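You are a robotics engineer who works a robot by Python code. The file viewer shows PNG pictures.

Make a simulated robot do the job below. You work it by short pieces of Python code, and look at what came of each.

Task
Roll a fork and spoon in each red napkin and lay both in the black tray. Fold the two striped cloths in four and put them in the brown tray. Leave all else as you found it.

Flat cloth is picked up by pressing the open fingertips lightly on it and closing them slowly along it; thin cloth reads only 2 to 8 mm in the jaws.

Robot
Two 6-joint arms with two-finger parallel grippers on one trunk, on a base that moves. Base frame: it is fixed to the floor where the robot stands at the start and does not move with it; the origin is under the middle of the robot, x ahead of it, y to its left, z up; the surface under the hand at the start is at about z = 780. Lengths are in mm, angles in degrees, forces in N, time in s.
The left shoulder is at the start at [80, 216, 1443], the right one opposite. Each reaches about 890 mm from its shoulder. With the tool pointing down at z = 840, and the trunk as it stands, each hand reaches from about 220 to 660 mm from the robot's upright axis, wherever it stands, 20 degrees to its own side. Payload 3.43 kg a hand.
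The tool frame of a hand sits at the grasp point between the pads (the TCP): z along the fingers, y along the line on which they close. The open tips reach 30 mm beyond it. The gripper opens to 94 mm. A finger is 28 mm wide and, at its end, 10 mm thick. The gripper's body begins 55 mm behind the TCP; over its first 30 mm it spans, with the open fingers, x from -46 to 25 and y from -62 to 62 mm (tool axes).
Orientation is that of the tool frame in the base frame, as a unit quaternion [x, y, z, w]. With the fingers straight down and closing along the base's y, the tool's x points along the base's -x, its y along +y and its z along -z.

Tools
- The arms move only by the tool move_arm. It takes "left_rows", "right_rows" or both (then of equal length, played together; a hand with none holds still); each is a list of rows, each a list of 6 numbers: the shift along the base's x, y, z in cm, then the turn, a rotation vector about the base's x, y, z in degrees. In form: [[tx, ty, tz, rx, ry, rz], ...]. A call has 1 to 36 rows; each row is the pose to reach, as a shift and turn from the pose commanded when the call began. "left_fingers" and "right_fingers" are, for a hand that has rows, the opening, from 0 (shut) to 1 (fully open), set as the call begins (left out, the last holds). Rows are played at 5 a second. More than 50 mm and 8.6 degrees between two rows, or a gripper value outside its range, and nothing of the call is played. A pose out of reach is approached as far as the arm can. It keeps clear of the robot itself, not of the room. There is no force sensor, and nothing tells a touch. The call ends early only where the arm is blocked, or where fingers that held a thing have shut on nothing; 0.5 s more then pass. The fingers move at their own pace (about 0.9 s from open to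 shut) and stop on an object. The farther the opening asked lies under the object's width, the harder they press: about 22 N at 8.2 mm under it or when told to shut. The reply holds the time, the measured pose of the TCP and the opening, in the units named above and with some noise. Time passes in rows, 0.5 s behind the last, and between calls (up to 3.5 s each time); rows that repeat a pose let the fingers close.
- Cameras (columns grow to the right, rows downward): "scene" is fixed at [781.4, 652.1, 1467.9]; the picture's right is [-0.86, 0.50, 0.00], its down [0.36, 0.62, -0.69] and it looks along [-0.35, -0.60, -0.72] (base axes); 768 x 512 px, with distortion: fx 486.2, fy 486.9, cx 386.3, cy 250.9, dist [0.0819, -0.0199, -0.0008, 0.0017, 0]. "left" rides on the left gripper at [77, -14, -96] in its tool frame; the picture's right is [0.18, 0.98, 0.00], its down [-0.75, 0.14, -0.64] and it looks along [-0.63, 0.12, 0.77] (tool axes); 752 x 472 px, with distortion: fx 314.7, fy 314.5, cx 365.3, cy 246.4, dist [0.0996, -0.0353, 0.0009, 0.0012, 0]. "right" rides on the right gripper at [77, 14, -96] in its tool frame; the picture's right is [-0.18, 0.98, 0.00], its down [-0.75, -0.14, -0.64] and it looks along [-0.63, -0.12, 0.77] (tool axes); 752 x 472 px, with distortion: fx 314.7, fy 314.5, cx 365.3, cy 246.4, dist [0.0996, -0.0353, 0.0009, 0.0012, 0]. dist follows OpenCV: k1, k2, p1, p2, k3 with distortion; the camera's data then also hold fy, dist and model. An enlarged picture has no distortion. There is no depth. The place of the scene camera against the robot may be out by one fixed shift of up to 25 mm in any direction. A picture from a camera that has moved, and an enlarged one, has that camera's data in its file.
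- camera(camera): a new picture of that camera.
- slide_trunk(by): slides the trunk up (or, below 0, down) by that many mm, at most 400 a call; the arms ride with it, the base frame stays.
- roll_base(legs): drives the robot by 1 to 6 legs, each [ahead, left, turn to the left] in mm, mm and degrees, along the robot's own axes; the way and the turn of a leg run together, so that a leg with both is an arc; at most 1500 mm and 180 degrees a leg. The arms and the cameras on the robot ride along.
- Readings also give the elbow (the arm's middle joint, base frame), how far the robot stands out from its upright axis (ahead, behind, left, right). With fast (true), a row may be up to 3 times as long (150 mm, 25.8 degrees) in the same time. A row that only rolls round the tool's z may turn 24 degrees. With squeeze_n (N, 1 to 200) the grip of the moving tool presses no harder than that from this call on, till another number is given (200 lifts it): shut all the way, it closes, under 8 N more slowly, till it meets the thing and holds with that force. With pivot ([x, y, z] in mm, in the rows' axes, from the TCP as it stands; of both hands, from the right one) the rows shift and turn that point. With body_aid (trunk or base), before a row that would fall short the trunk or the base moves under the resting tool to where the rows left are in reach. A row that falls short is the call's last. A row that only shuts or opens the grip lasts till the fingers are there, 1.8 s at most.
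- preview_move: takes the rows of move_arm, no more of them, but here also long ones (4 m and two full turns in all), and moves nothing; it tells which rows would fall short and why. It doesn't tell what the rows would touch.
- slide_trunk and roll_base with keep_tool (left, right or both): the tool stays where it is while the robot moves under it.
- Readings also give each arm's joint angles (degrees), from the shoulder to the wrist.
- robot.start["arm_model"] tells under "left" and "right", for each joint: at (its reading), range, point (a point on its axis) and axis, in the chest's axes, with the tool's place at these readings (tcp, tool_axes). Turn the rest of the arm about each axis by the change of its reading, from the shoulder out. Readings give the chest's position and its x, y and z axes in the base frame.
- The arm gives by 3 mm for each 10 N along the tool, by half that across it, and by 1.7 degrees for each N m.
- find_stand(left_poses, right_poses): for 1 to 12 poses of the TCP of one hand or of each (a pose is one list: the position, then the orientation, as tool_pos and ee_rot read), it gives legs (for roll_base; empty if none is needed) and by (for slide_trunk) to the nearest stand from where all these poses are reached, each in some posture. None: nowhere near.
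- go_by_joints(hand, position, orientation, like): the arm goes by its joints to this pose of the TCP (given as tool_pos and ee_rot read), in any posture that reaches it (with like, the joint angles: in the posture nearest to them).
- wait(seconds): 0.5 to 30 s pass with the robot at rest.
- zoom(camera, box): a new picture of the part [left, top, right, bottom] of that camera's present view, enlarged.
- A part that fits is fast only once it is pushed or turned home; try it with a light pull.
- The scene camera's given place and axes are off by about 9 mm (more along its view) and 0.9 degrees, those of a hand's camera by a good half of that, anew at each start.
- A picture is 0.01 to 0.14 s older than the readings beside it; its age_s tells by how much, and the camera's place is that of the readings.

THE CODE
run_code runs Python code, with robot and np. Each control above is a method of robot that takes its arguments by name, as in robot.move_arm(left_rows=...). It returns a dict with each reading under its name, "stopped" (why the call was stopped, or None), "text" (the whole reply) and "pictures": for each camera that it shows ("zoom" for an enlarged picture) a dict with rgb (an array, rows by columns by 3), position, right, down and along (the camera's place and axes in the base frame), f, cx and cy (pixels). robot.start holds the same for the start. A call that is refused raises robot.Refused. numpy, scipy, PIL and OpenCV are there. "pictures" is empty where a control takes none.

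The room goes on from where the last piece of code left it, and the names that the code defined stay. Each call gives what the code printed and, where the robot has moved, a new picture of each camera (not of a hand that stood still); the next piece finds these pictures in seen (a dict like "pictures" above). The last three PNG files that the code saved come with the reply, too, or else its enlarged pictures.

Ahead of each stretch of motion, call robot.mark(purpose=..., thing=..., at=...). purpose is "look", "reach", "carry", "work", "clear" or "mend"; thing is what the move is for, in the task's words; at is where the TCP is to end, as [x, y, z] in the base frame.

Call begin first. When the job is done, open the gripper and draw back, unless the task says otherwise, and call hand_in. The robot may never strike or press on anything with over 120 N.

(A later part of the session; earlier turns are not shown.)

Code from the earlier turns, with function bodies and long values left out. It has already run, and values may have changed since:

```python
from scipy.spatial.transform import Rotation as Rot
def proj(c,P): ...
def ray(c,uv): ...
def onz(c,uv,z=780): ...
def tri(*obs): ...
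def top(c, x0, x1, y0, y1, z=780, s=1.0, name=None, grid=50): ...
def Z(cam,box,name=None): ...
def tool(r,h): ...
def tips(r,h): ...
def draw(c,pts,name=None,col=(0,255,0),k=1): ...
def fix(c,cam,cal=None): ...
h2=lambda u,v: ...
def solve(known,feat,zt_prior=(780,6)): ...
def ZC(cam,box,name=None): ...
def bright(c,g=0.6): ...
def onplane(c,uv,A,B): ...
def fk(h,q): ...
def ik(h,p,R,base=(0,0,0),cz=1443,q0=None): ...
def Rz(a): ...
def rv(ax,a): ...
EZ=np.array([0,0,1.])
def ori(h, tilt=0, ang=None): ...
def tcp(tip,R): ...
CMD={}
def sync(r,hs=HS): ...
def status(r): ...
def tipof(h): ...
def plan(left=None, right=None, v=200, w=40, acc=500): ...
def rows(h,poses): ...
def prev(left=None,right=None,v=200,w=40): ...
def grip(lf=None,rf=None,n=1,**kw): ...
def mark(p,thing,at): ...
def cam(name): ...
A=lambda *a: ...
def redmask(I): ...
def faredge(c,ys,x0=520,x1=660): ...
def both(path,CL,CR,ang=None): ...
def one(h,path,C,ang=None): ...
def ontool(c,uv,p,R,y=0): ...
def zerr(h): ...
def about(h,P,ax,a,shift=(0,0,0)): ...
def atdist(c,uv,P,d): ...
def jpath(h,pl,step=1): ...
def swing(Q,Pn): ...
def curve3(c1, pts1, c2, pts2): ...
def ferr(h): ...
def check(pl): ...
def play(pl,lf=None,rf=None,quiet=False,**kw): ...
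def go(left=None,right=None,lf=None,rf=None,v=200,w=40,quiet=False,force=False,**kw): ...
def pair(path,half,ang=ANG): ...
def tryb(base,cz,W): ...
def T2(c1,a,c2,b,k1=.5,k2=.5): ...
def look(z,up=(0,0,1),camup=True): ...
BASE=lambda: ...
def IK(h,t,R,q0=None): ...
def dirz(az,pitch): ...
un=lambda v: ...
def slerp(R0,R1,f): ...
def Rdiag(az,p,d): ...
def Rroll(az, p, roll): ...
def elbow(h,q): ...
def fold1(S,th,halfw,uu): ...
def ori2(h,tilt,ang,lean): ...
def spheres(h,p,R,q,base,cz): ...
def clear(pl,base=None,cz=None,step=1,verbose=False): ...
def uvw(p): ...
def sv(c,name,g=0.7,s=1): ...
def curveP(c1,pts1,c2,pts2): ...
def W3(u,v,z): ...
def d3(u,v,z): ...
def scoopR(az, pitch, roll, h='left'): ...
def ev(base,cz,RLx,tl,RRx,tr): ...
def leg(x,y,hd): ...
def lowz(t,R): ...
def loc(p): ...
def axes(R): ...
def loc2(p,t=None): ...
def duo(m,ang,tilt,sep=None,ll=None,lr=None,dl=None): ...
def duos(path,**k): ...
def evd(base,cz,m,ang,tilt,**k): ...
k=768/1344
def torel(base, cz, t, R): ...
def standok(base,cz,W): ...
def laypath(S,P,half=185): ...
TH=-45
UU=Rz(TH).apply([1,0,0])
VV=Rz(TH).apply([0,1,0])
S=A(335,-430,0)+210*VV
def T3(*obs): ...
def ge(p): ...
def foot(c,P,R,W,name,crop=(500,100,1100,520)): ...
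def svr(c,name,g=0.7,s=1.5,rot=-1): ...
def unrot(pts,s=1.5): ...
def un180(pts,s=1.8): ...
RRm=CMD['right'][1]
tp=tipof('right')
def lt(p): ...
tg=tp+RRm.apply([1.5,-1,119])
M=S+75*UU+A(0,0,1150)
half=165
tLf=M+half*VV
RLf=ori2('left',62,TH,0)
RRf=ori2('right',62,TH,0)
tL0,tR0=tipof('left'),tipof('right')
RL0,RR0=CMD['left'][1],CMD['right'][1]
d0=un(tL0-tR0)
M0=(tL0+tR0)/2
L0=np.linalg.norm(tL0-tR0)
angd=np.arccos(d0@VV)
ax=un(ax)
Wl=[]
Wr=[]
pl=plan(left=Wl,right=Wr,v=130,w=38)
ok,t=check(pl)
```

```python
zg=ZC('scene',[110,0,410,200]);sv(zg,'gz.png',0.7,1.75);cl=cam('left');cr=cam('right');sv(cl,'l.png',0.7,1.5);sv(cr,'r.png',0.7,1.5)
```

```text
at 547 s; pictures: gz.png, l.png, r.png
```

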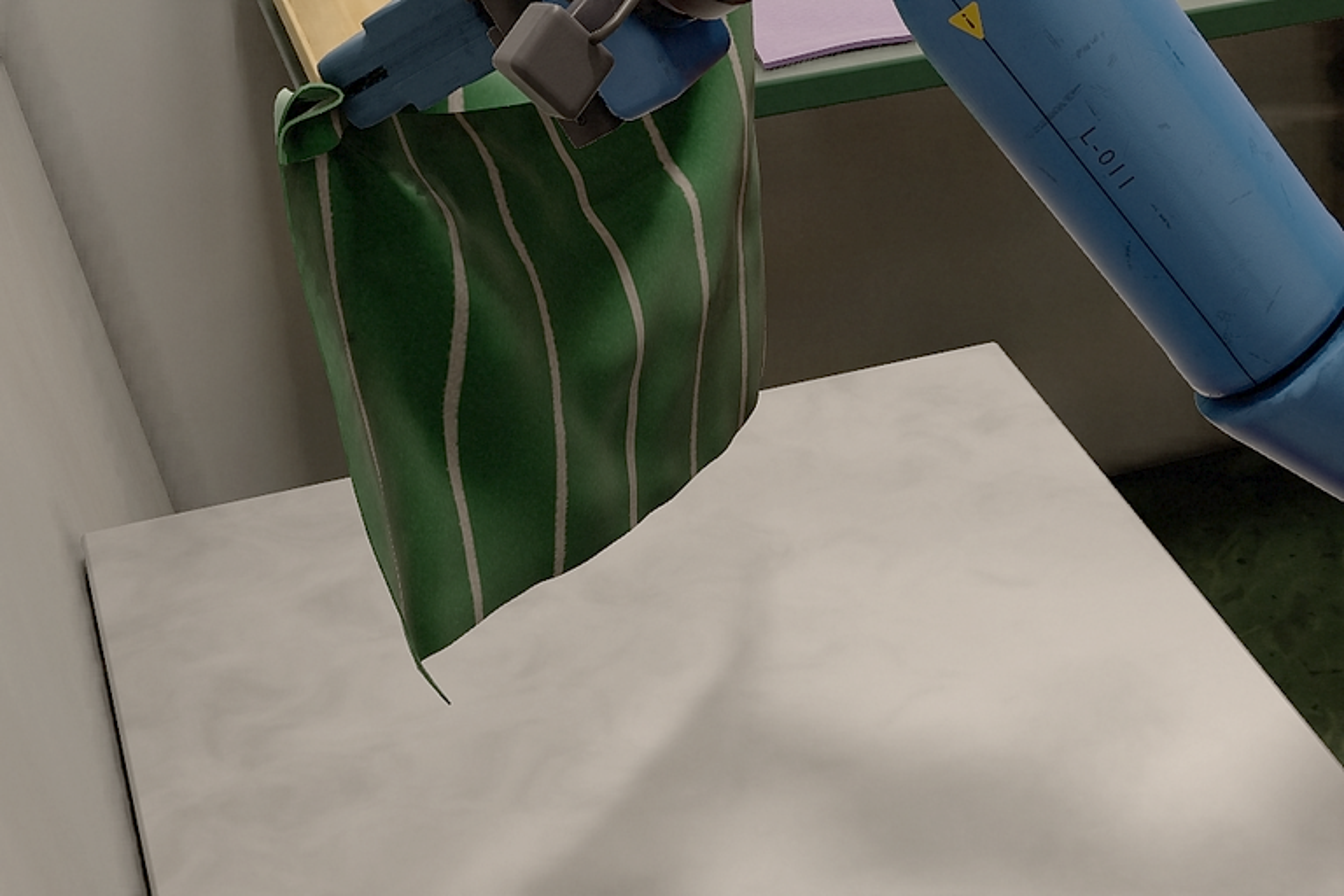

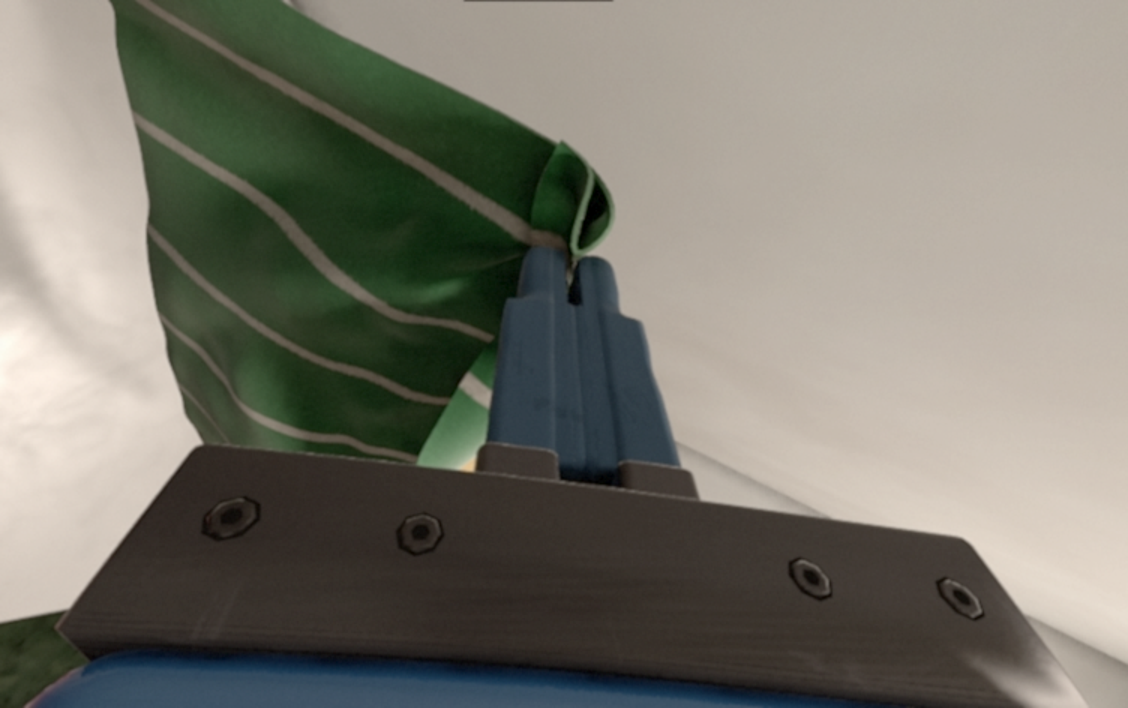

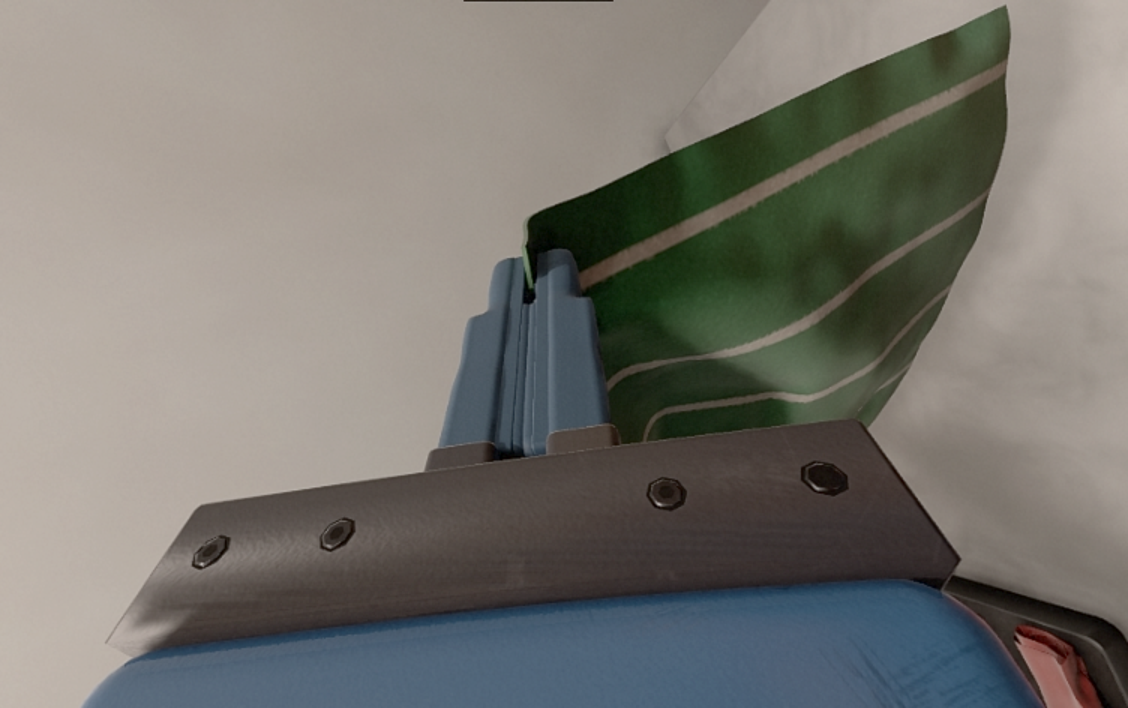

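```python
k15=1/1.5
P2=T3((zg,(480,620),k),(cl,(135,118),k15));P3=T3((zg,(558,573),k),(cl,(149,230),k15));P4=T3((zg,(634,525),k),(cl,(163,315),k15),(cr,(910,368),k15));P5=T3((zg,(694,475),k),(cr,(949,290),k15));P6=T3((zg,(742,425),k),(cr,(989,190),k15))
Ps=[P2,P3,P4,P5,P6];print([round(np.linalg.norm(Ps[i+1]-Ps[i]),1) for i in range(4)])
def sf(p): d=np.array(p).ravel()-S;return np.round([d@UU,d@VV,d[2]],1)
for p in Ps: print(sf(p))
for z in (868,878): print(z,sf(onz(zg,np.array([(450,704)])*k,z)),sf(onz(cr,np.array([(1006,6)])*k15,z)),sf(onz(cr,np.array([(1007,65)])*k15,z)))
print(sf(tipof('left')),sf(tipof('right')))
```

```text
[ 656.5 -256.9  905.8] [1.7 1.7]
[ 610.6 -294.7  894.5] [0.9 0.9]
[ 565.4 -325.   891.7] [2.4 2.9 0.8]
[ 520.  -366.1  884.5] [1.1 1.1]
[ 478.8 -410.1  879.9] [1.5 1.5]
[np.float64(60.5), np.float64(54.5), np.float64(61.7), np.float64(60.5)]
[104.9 139.7 905.8]
[ 99.2  80.6 894.5]
[ 88.7  27.2 891.7]
[ 85.6 -34.  884.5]
[ 87.6 -94.2 879.9]
868 [119.8 154.7 868. ] [ 116.2 -173.4  868. ] [ 107.3 -148.8  868. ]
878 [110.4 166.7 878. ] [ 111.3 -175.5  878. ] [ 102.6 -151.5  878. ]
[  75.  165. 1150.] [  75. -165. 1150.]
at 547 s; pictures: none, as the robot has not moved
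```

```python
S=A(483,-250,0);HALF=176;VM=-10
def gp(P,half=None):
    half=HALF if half is None else half
    return dict(left=[(S+(du+ddu)*UU+(VM+half)*VV+A(0,0,z+dz),ori2('left',t,TH,0)) for du,z,t,ddu,dz in P],right=[(S+du*UU+(VM-half)*VV+A(0,0,z),ori2('right',t,TH,0)) for du,z,t,ddu,dz in P])
W=gp([(-15,1078,50,0,-18)])
pl=plan(**W,v=90,w=20);ok,t=check(pl);print(ok,t[:200],IK('right',*W['right'][0]))
if ok:
    mark('carry','green striped cloth',tcp(*W['left'][-1]));play(pl)
```

```text
True every row is in reach (array([-43,  -2,   0, 141, -36, -99, -60]), 0.0)
t=549.5 stop=None base=[29.3, -44.0, -39.2] cz=1378
 left tip=[ 589.4 -122.1 1061.1] gap=2.2 err=[-0.4  0.1  0.9] 0.5deg q=[  23   -7    0  142   22  -88 -110]
 right tip=[ 340.8 -370.5 1078.7] gap=1.9 err=[-0.   0.5  0.7] 0.2deg q=[-43  -2   0 141 -36 -99 -60]
at 550 s; pictures: scene, right, left
```

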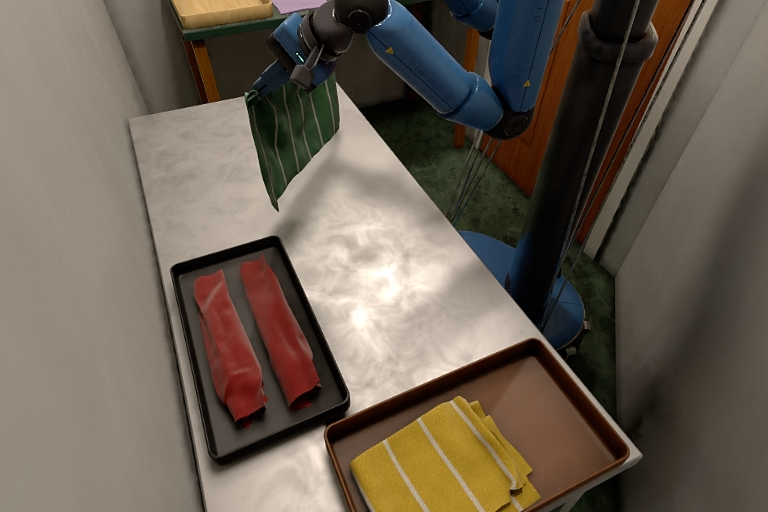

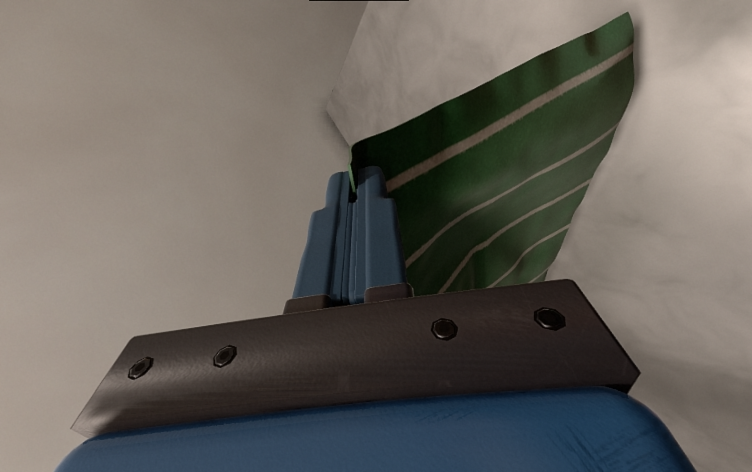

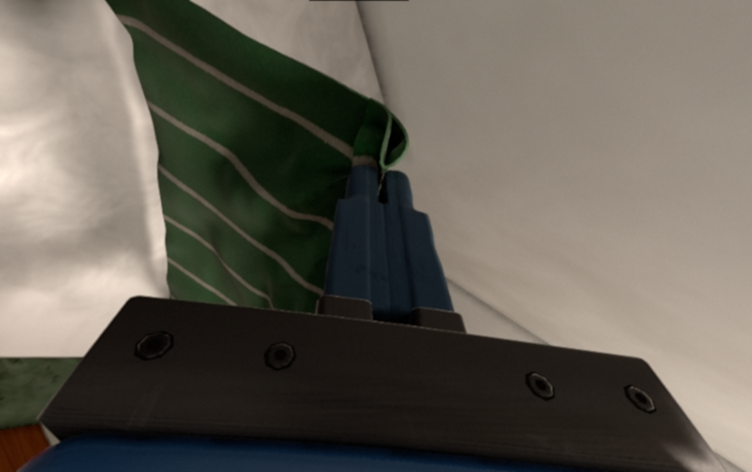

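```python
zg=ZC('scene',[130,0,460,220]);sv(zg,'gz.png',0.7,1.75);cl=cam('left');cr=cam('right');sv(cl,'l.png',0.7,1.5);sv(cr,'r.png',0.7,1.5)
```

```text
at 552 s; pictures: gz.png, l.png, r.png
```

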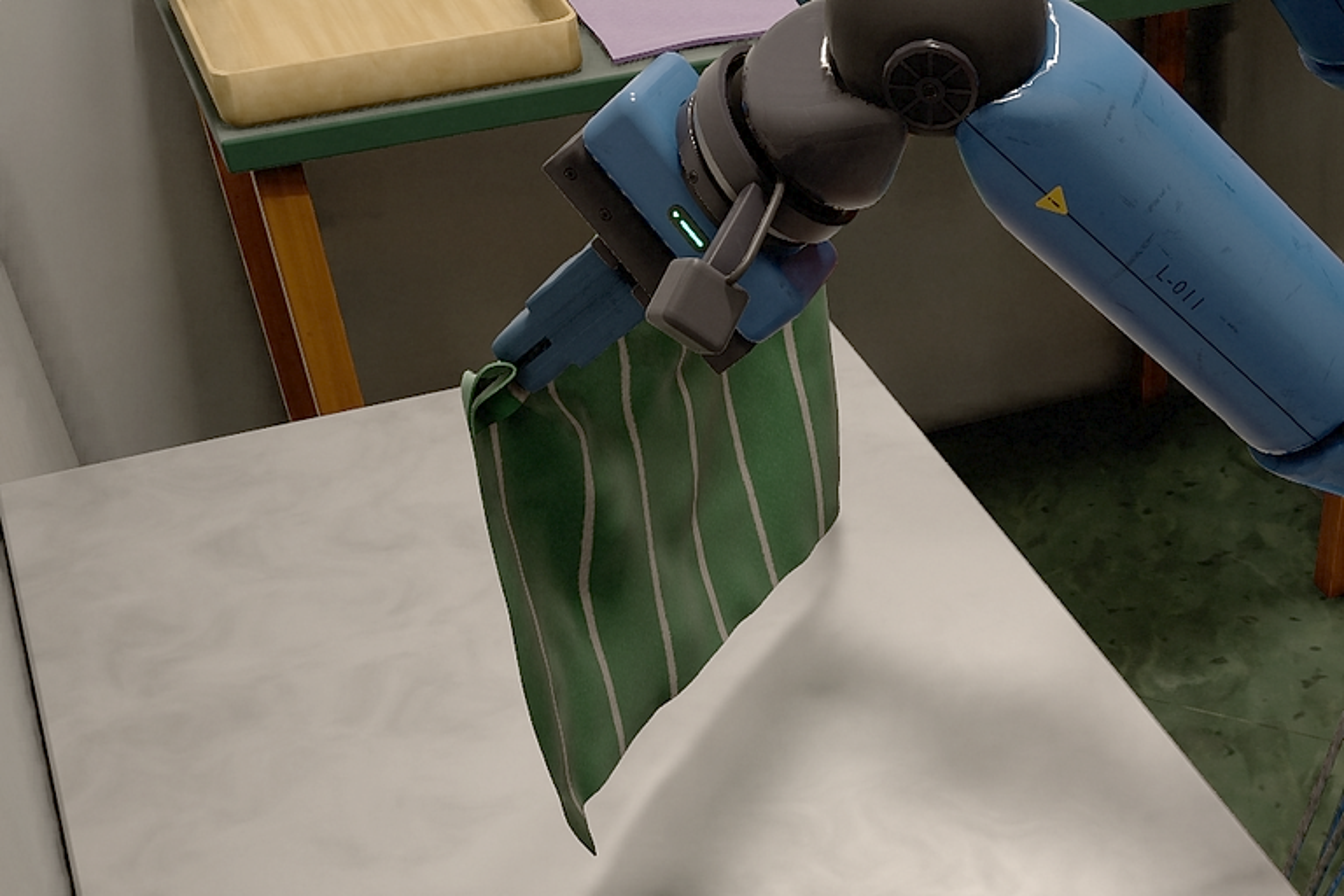

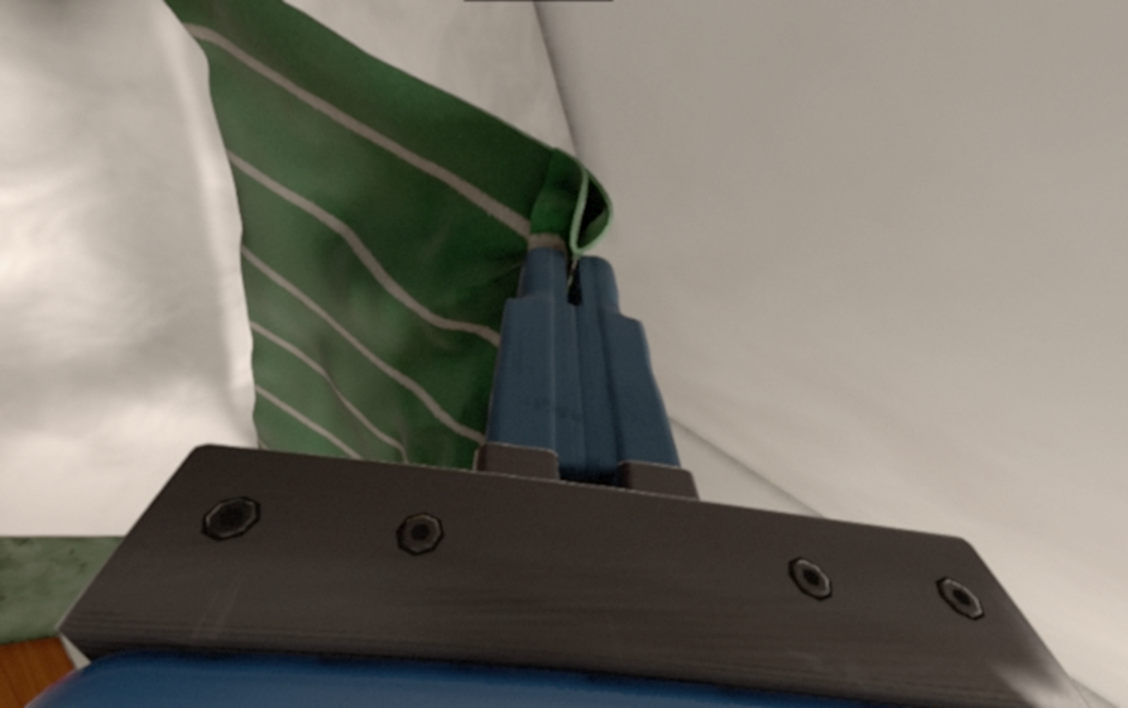

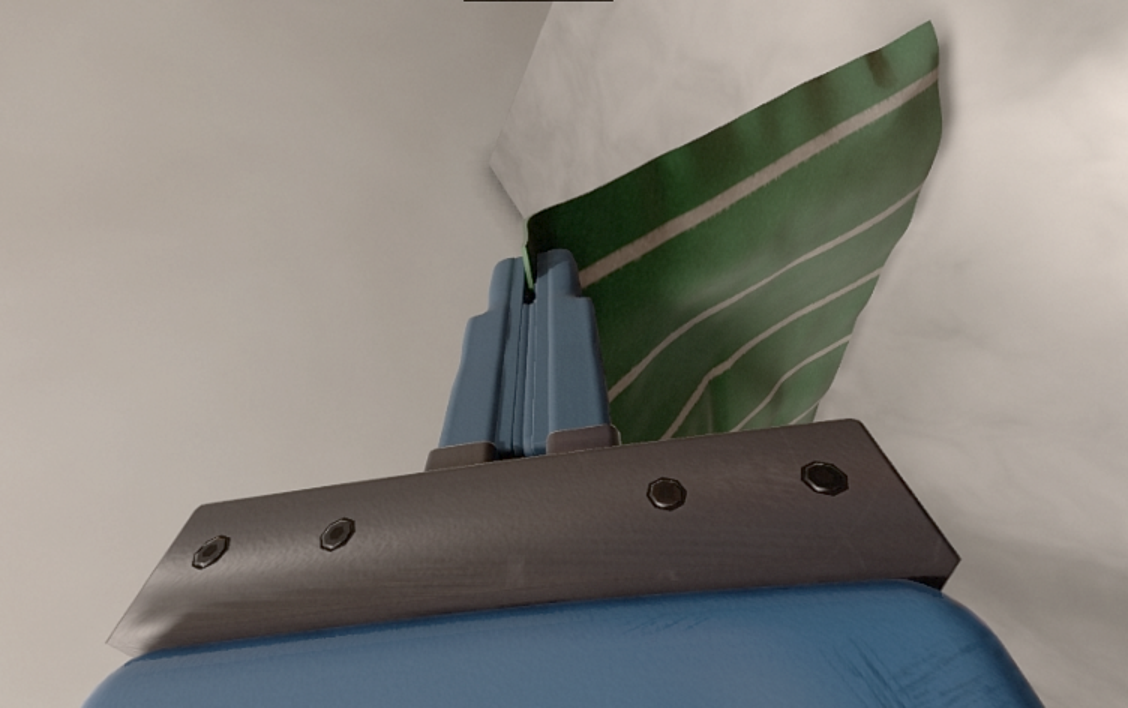

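```python
HALF=177.5
W=gp([(15,1048,50,0,-18),(75,995,50,0,-18),(145,945,52,0,-16),(205,905,52,0,-14)])
pl=plan(**W,v=[110,140,140,120],w=20);ok,t=check(pl);print(ok,t[:200])
if ok:
    mark('work','green striped cloth',tcp(*W['left'][-1]));play(pl)
    cs=cam('scene');zg=ZC('scene',[130,40,460,260]);sv(zg,'gz.png',0.7,1.75);top(zg,280,820,-620,-40,z=782,s=1.8,name='t.png')
```

```text
True every row is in reach
t=554.9 stop=None base=[29.3, -43.9, -39.2] cz=1378
 left tip=[ 745.6 -276.1  891.8] gap=2.2 err=[-0.9  0.4  0.7] 0.4deg q=[  10   14    0   83   17  -47 -112]
 right tip=[ 495.2 -526.6  905.5] gap=1.9 err=[-0.3  0.8  0.5] 0.3deg q=[-21  12   0  88 -26 -54 -57]
at 555 s; pictures: scene, right, left, gz.png, t.png
```

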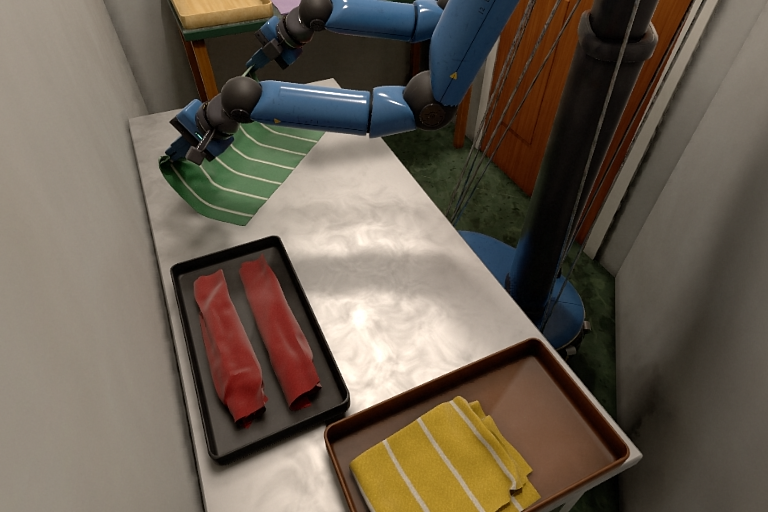

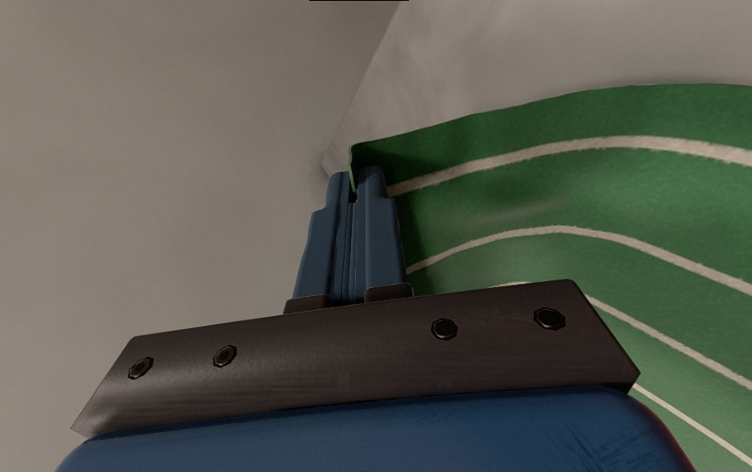

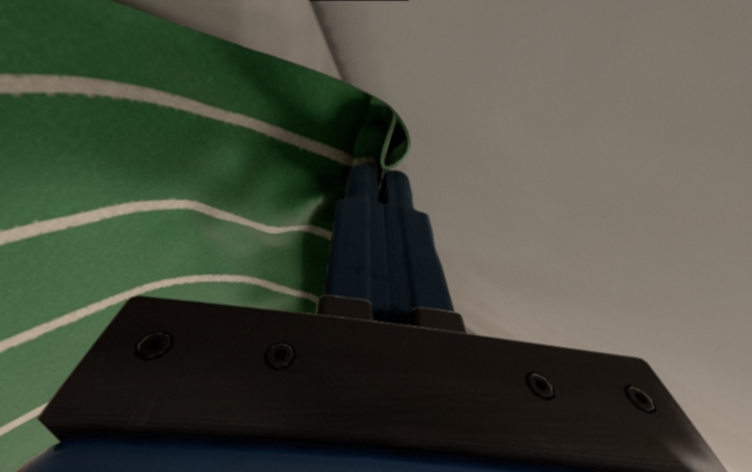

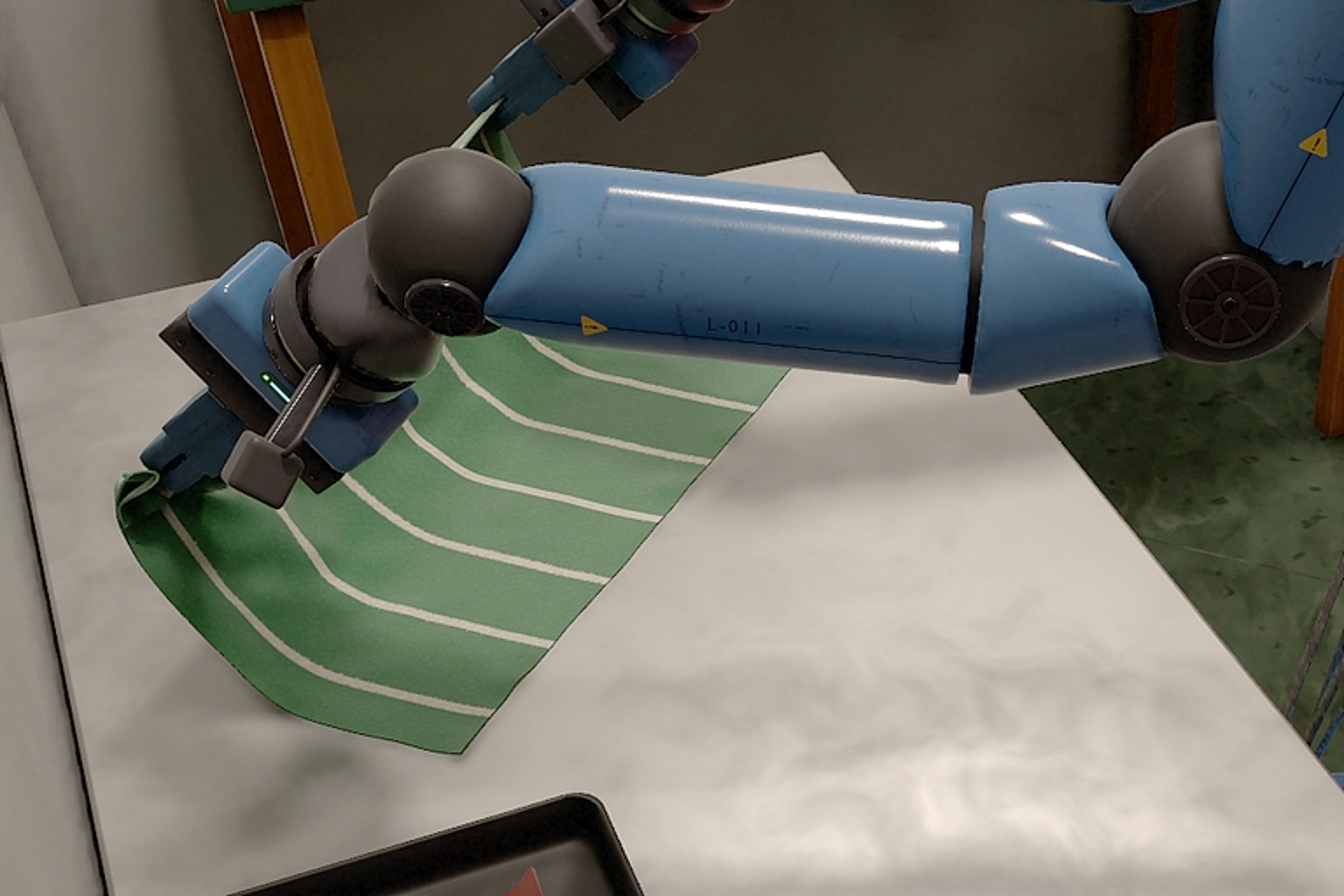

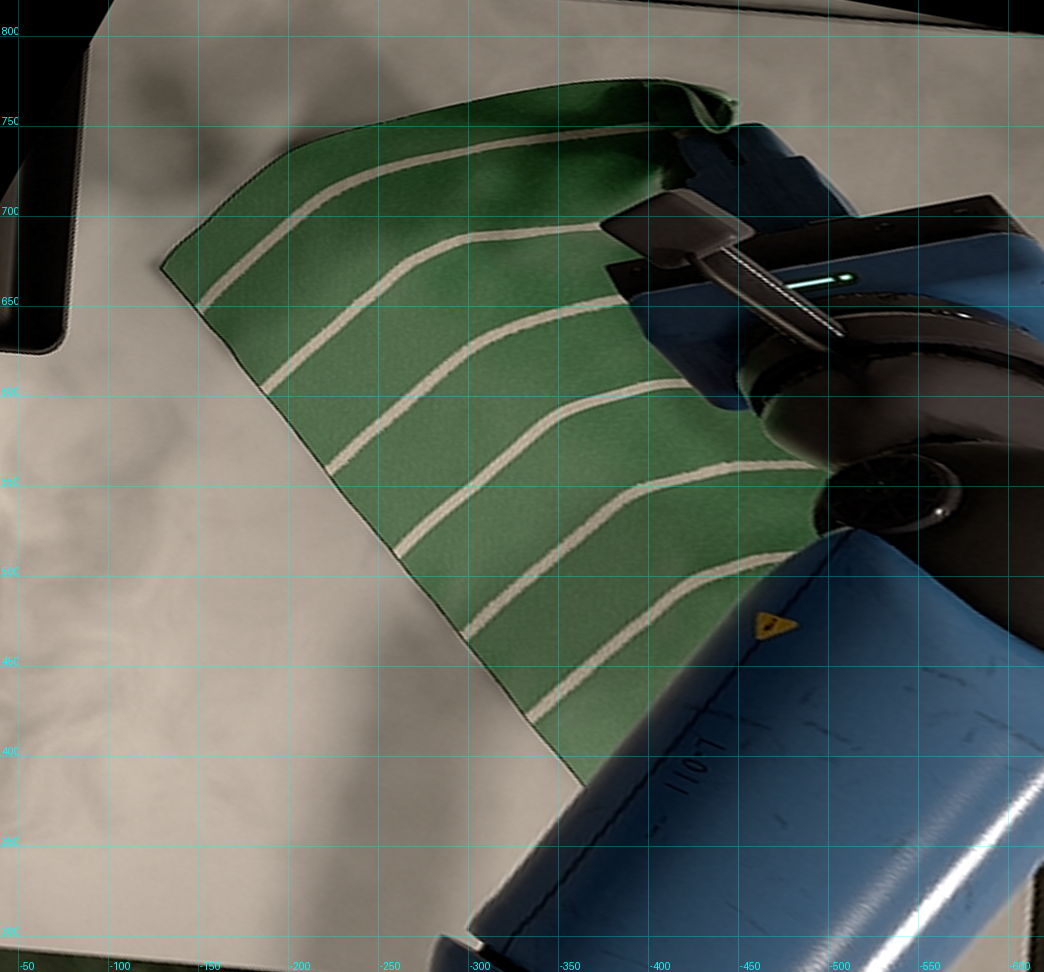

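```python
pts=onz(zg,np.array([(460,753),(492,711),(553,644),(608,580),(659,519),(710,462),(755,409),(789,368)])*k,782);print(pts.tolist())
Lc=pts[0].copy();Lc[2]=0;V2=un(A(*(pts[1]-pts[6])[:2],0));U2=np.cross(V2,EZ);TH2=np.degrees(np.arctan2(U2[1],U2[0]));Rc=Lc-420*V2;print(TH2,Rc,np.linalg.norm(pts[1]-pts[6])/5)
def gq(P):
    return dict(left=[(Lc-42*V2+a*U2+A(0,0,za),ori2('left',t,TH2,0)) for a,za,b,zb,t in P],right=[(Rc+23*V2+b*U2+A(0,0,zb),ori2('right',t,TH2,0)) for a,za,b,zb,t in P])
W=gq([(148,880,165,897,50),(118,876,120,890,47),(75,853,66,862,44),(42,820,28,824,41),(31,801,14,803,40)])
pl=plan(**W,v=[100,110,110,90,50],w=20);ok,t=check(pl);print(ok,t[:200])
if ok:
    mark('work','green striped cloth',tcp(*W['left'][-1]));play(pl)
    cl=cam('left');cr=cam('right');zg=ZC('scene',[130,40,460,260]);sv(zg,'gz.png',0.7,1.75);sv(cl,'l.png',0.7,2);sv(cr,'r.png',0.7,2)
```

```text
[[670.8, -129.2, 782.0], [646.8, -151.2, 782.0], [601.8, -185.9, 782.0], [557.1, -222.3, 782.0], [512.2, -259.9, 782.0], [465.5, -296.5, 782.0], [420.5, -333.6, 782.0], [384.0, -364.3, 782.0]]
-51.1308480422164 [ 343.795925   -392.76846346    0.        ] 58.13138567073728
True every row is in reach
t=558.5 stop=None base=[29.3, -44.0, -39.2] cz=1378
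 left tip=[ 656.6 -179.2  801.6] gap=2.2 err=[-1.   0.6  0.6] 0.3deg q=[  17    1    0   90   22  -56 -126]
 right tip=[ 370.5 -388.8  804.5] gap=1.9 err=[-0.1  0.3  1.5] 0.2deg q=[-37  -6   0  97 -32 -66 -34]
at 558 s; pictures: scene, right, left, gz.png, l.png, r.png
```

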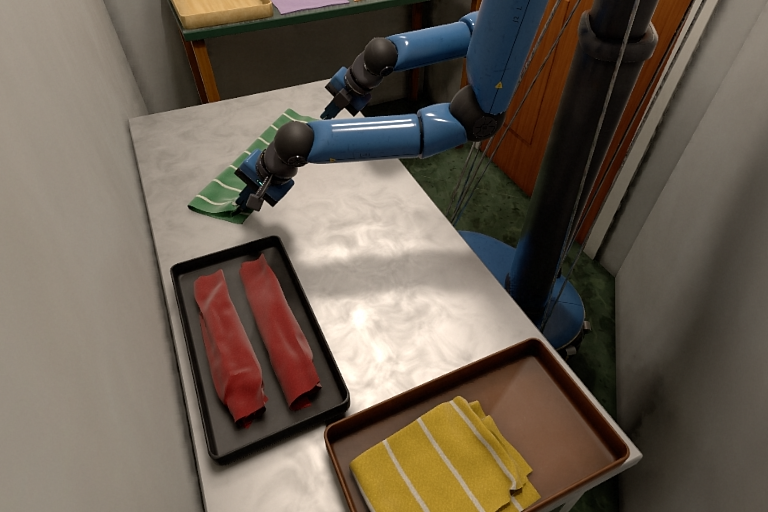

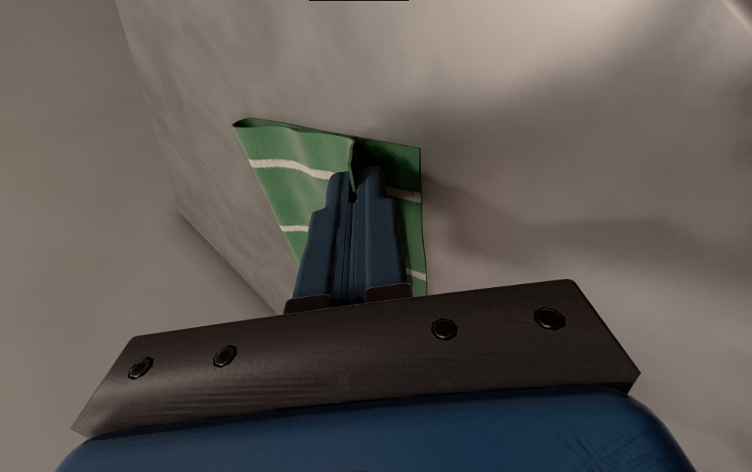

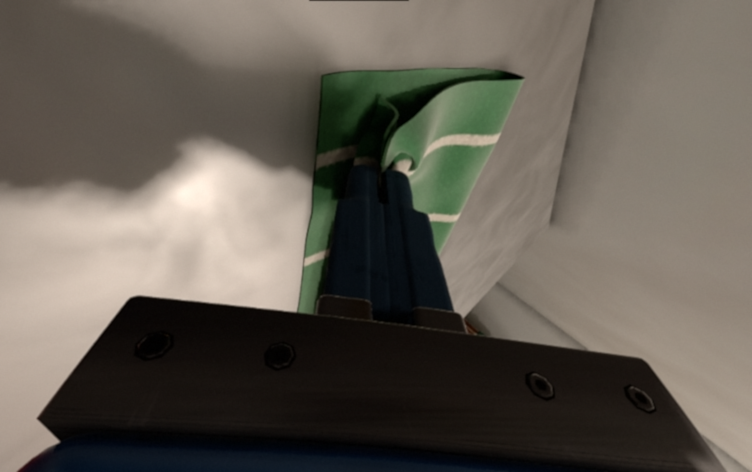

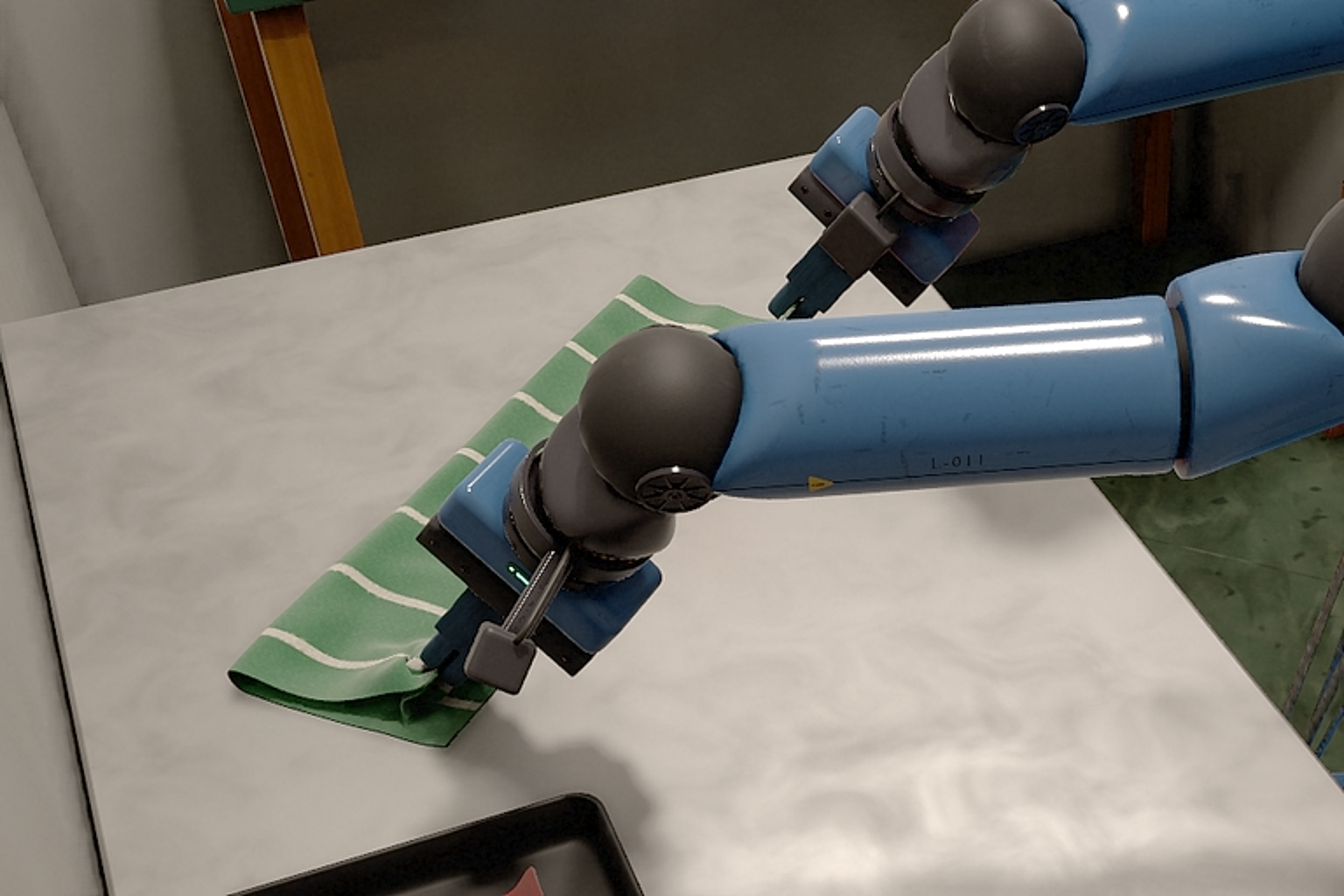

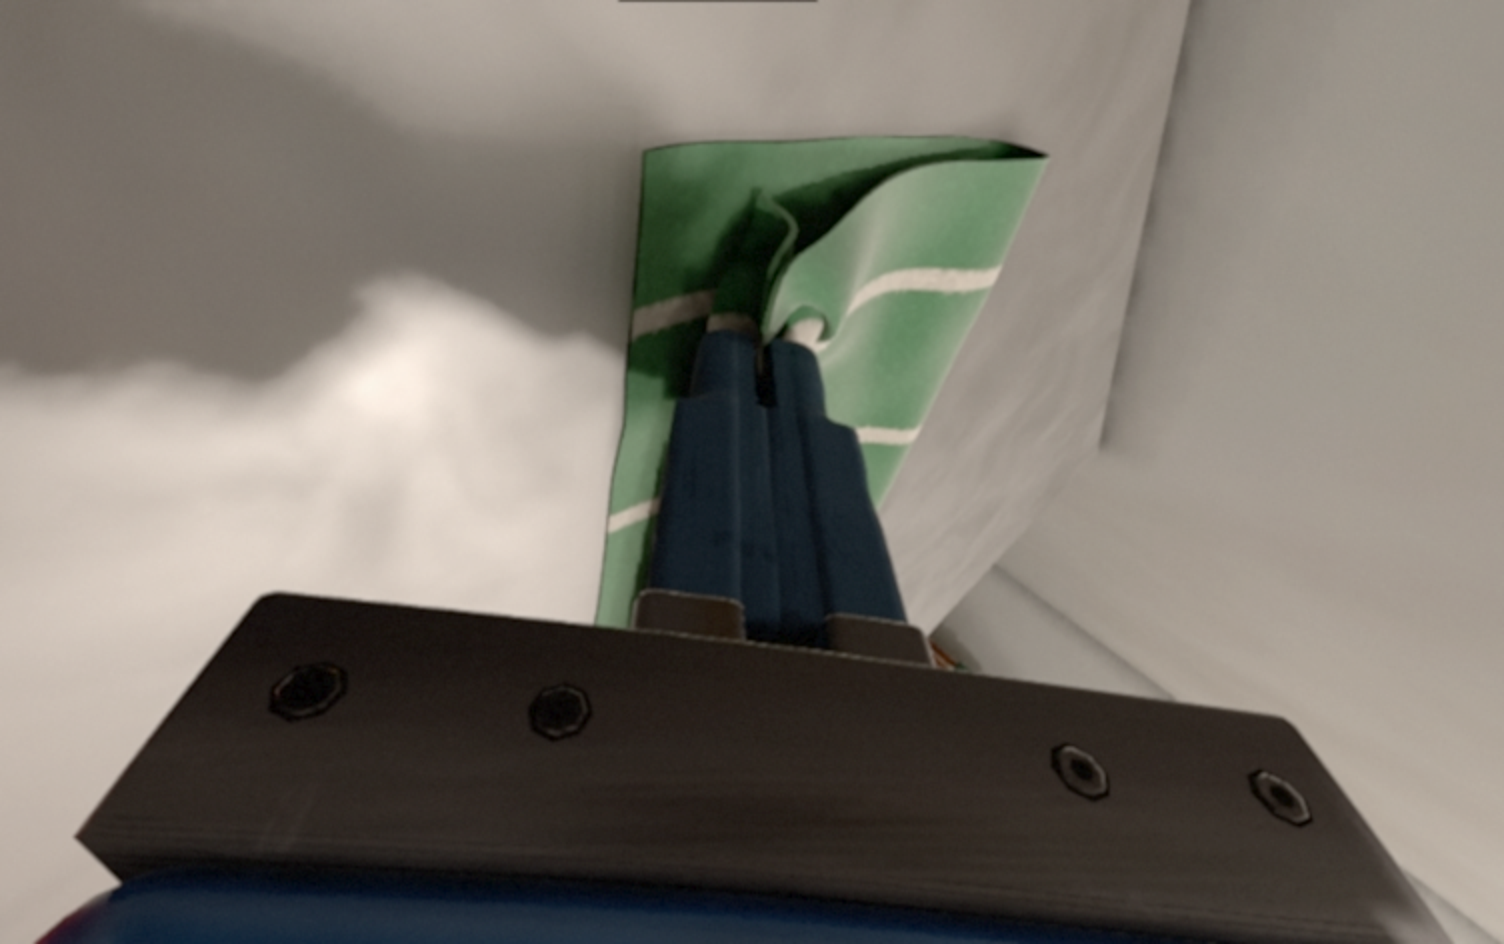

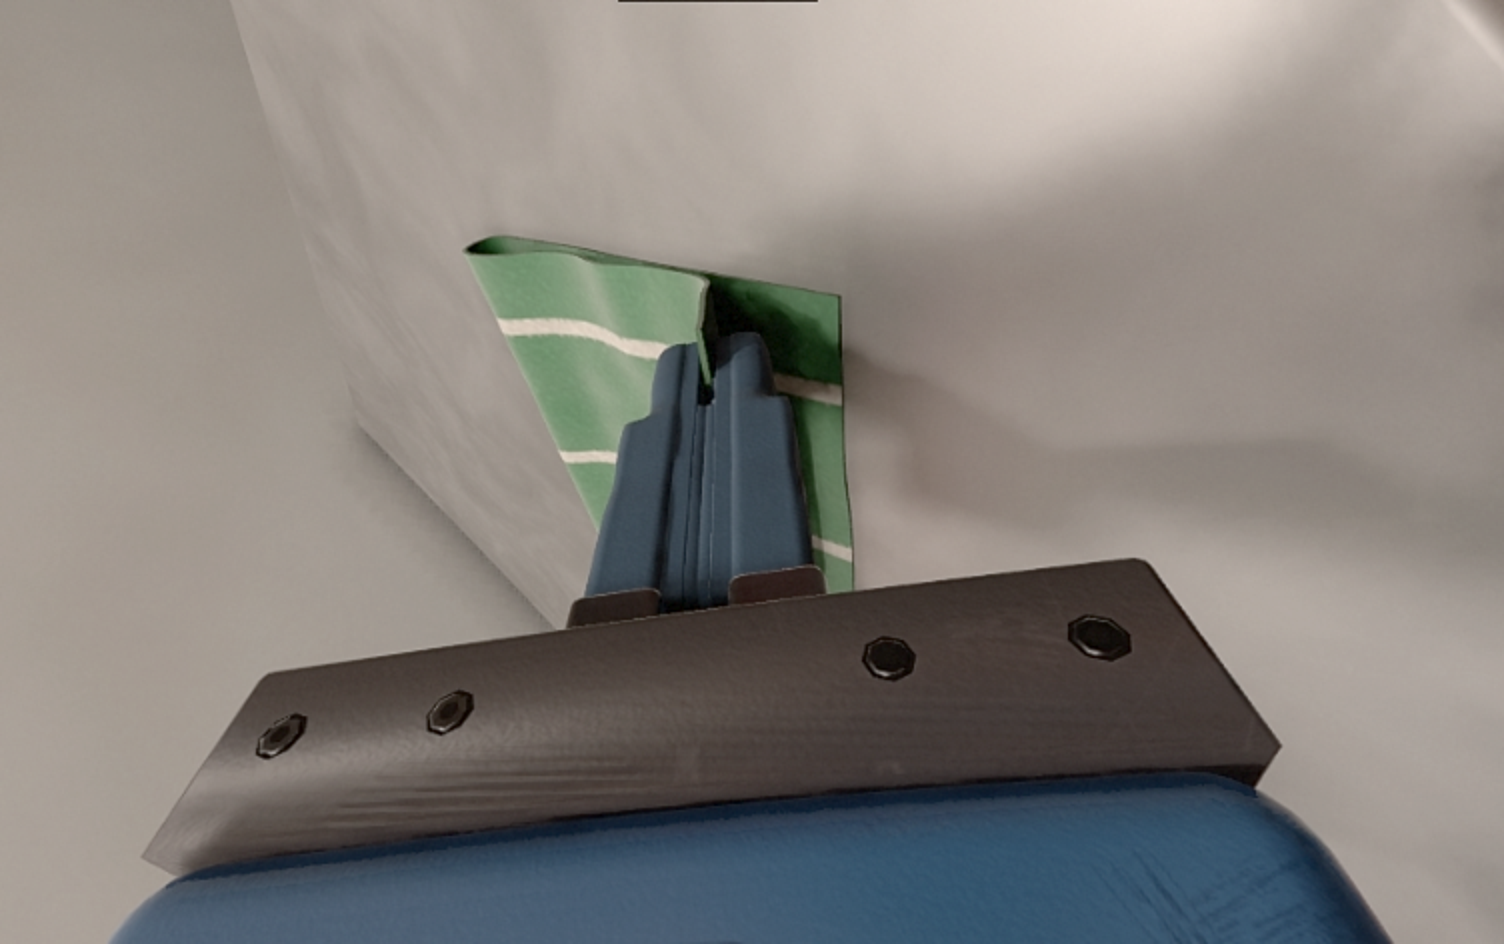

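```python
def q2(p): d=np.array(p).ravel()-Rc;return np.round([d@U2,d@V2,d[2]],1)
for nm,c,uv,z in [('Lcorner',cl,(644,152),782),('Ledge',cl,(632,325),782),('Ledge2',cl,(608,525),782),('Lfold',cl,(1047,155),788),('Rcorner',cr,(840,296),782),('Redge',cr,(842,396),782),('Redge2',cr,(852,555),782),('Rfold',cr,(465,249),788)]:
    print(nm,q2(onz(c,np.array([uv])*0.5,z)))
print(q2(T2(cl,(1047,155),zg,(228,672),0.5,k)),q2(T2(cr,(465,249),zg,(640,275),0.5,k)),q2(T2(cl,(757,190),zg,(405,722),0.5,k)))
print(q2(tipof('left')),q2(tipof('right')))
```

```text
Lcorner [ 10.5 419.9 782. ]
Ledge [ 10.7 388.3 782. ]
Ledge2 [  8.4 332.2 782. ]
Lfold [143.1 419.4 788. ]
Rcorner [ -4.6   8.2 782. ]
Redge [ -2.9  34.2 782. ]
Redge2 [ -1.2  92.5 782. ]
Rfold [141.6   8.5 788. ]
[ 755.2 -232.7  792.3] 0.1
[ 428.9 -490.4  794. ] 0.3
[ 688.2 -159.   786.8] 0.0
[133.5 420.8 792.3] [129.4   5.  794. ] [ 34.1 414.8 786.8]
[ 31. 378. 801.] [ 14.  23. 803.]
at 558 s; pictures: none, as the robot has not moved
```

```python
W=gq([(64,848,24,818,42),(50,818,19,806,41),(44,799,17,799,40)])
W['right']=[(t+4*V2,R) for t,R in W['right']];W['left']=[(t+2*V2,R) for t,R in W['left']]
mark('work','green striped cloth',tcp(*W['left'][-1]))
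go(**W,v=[80,70,45],w=20,quiet=True)
cl=cam('left');sv(cl,'l0.png',0.7,1.3)
(pL,RL),(pR,RR)=CMD['left'],CMD['right'];zt=RL.apply([0,0,1])
seq=[(0,0),(0,2),(0,4),(1,6),(8,9),(20,14),(36,22),(52,36),(64,52),(70,64)]
pl={'left':[(pL-s*zt+u*EZ,RL) for s,u in seq],'right':[(pR-s*zt+u*EZ,RR) for s,u in seq]}
print(check(pl)[0])
mark('clear','green striped cloth',pl['left'][-1][0])
play(pl,lf=22,rf=20)
cl=cam('left');cr=cam('right');sv(cl,'l.png',0.7,1.6);sv(cr,'r.png',0.7,1.6)
```

```text
True
t=563.8 stop=None base=[29.3, -44.0, -39.2] cz=1378
 left tip=[ 638.7 -152.7  917.9] gap=22.2 err=[-0.4  1.   1.1] 0.5deg q=[  20   -2    0  114   21  -77 -121]
 right tip=[ 346.5 -353.6  917.4] gap=19.9 err=[-0.7  0.4  0.8] 0.2deg q=[-44  -8   0 119 -32 -87 -40]
at 564 s; pictures: scene, right, left, l0.png, l.png, r.png
```

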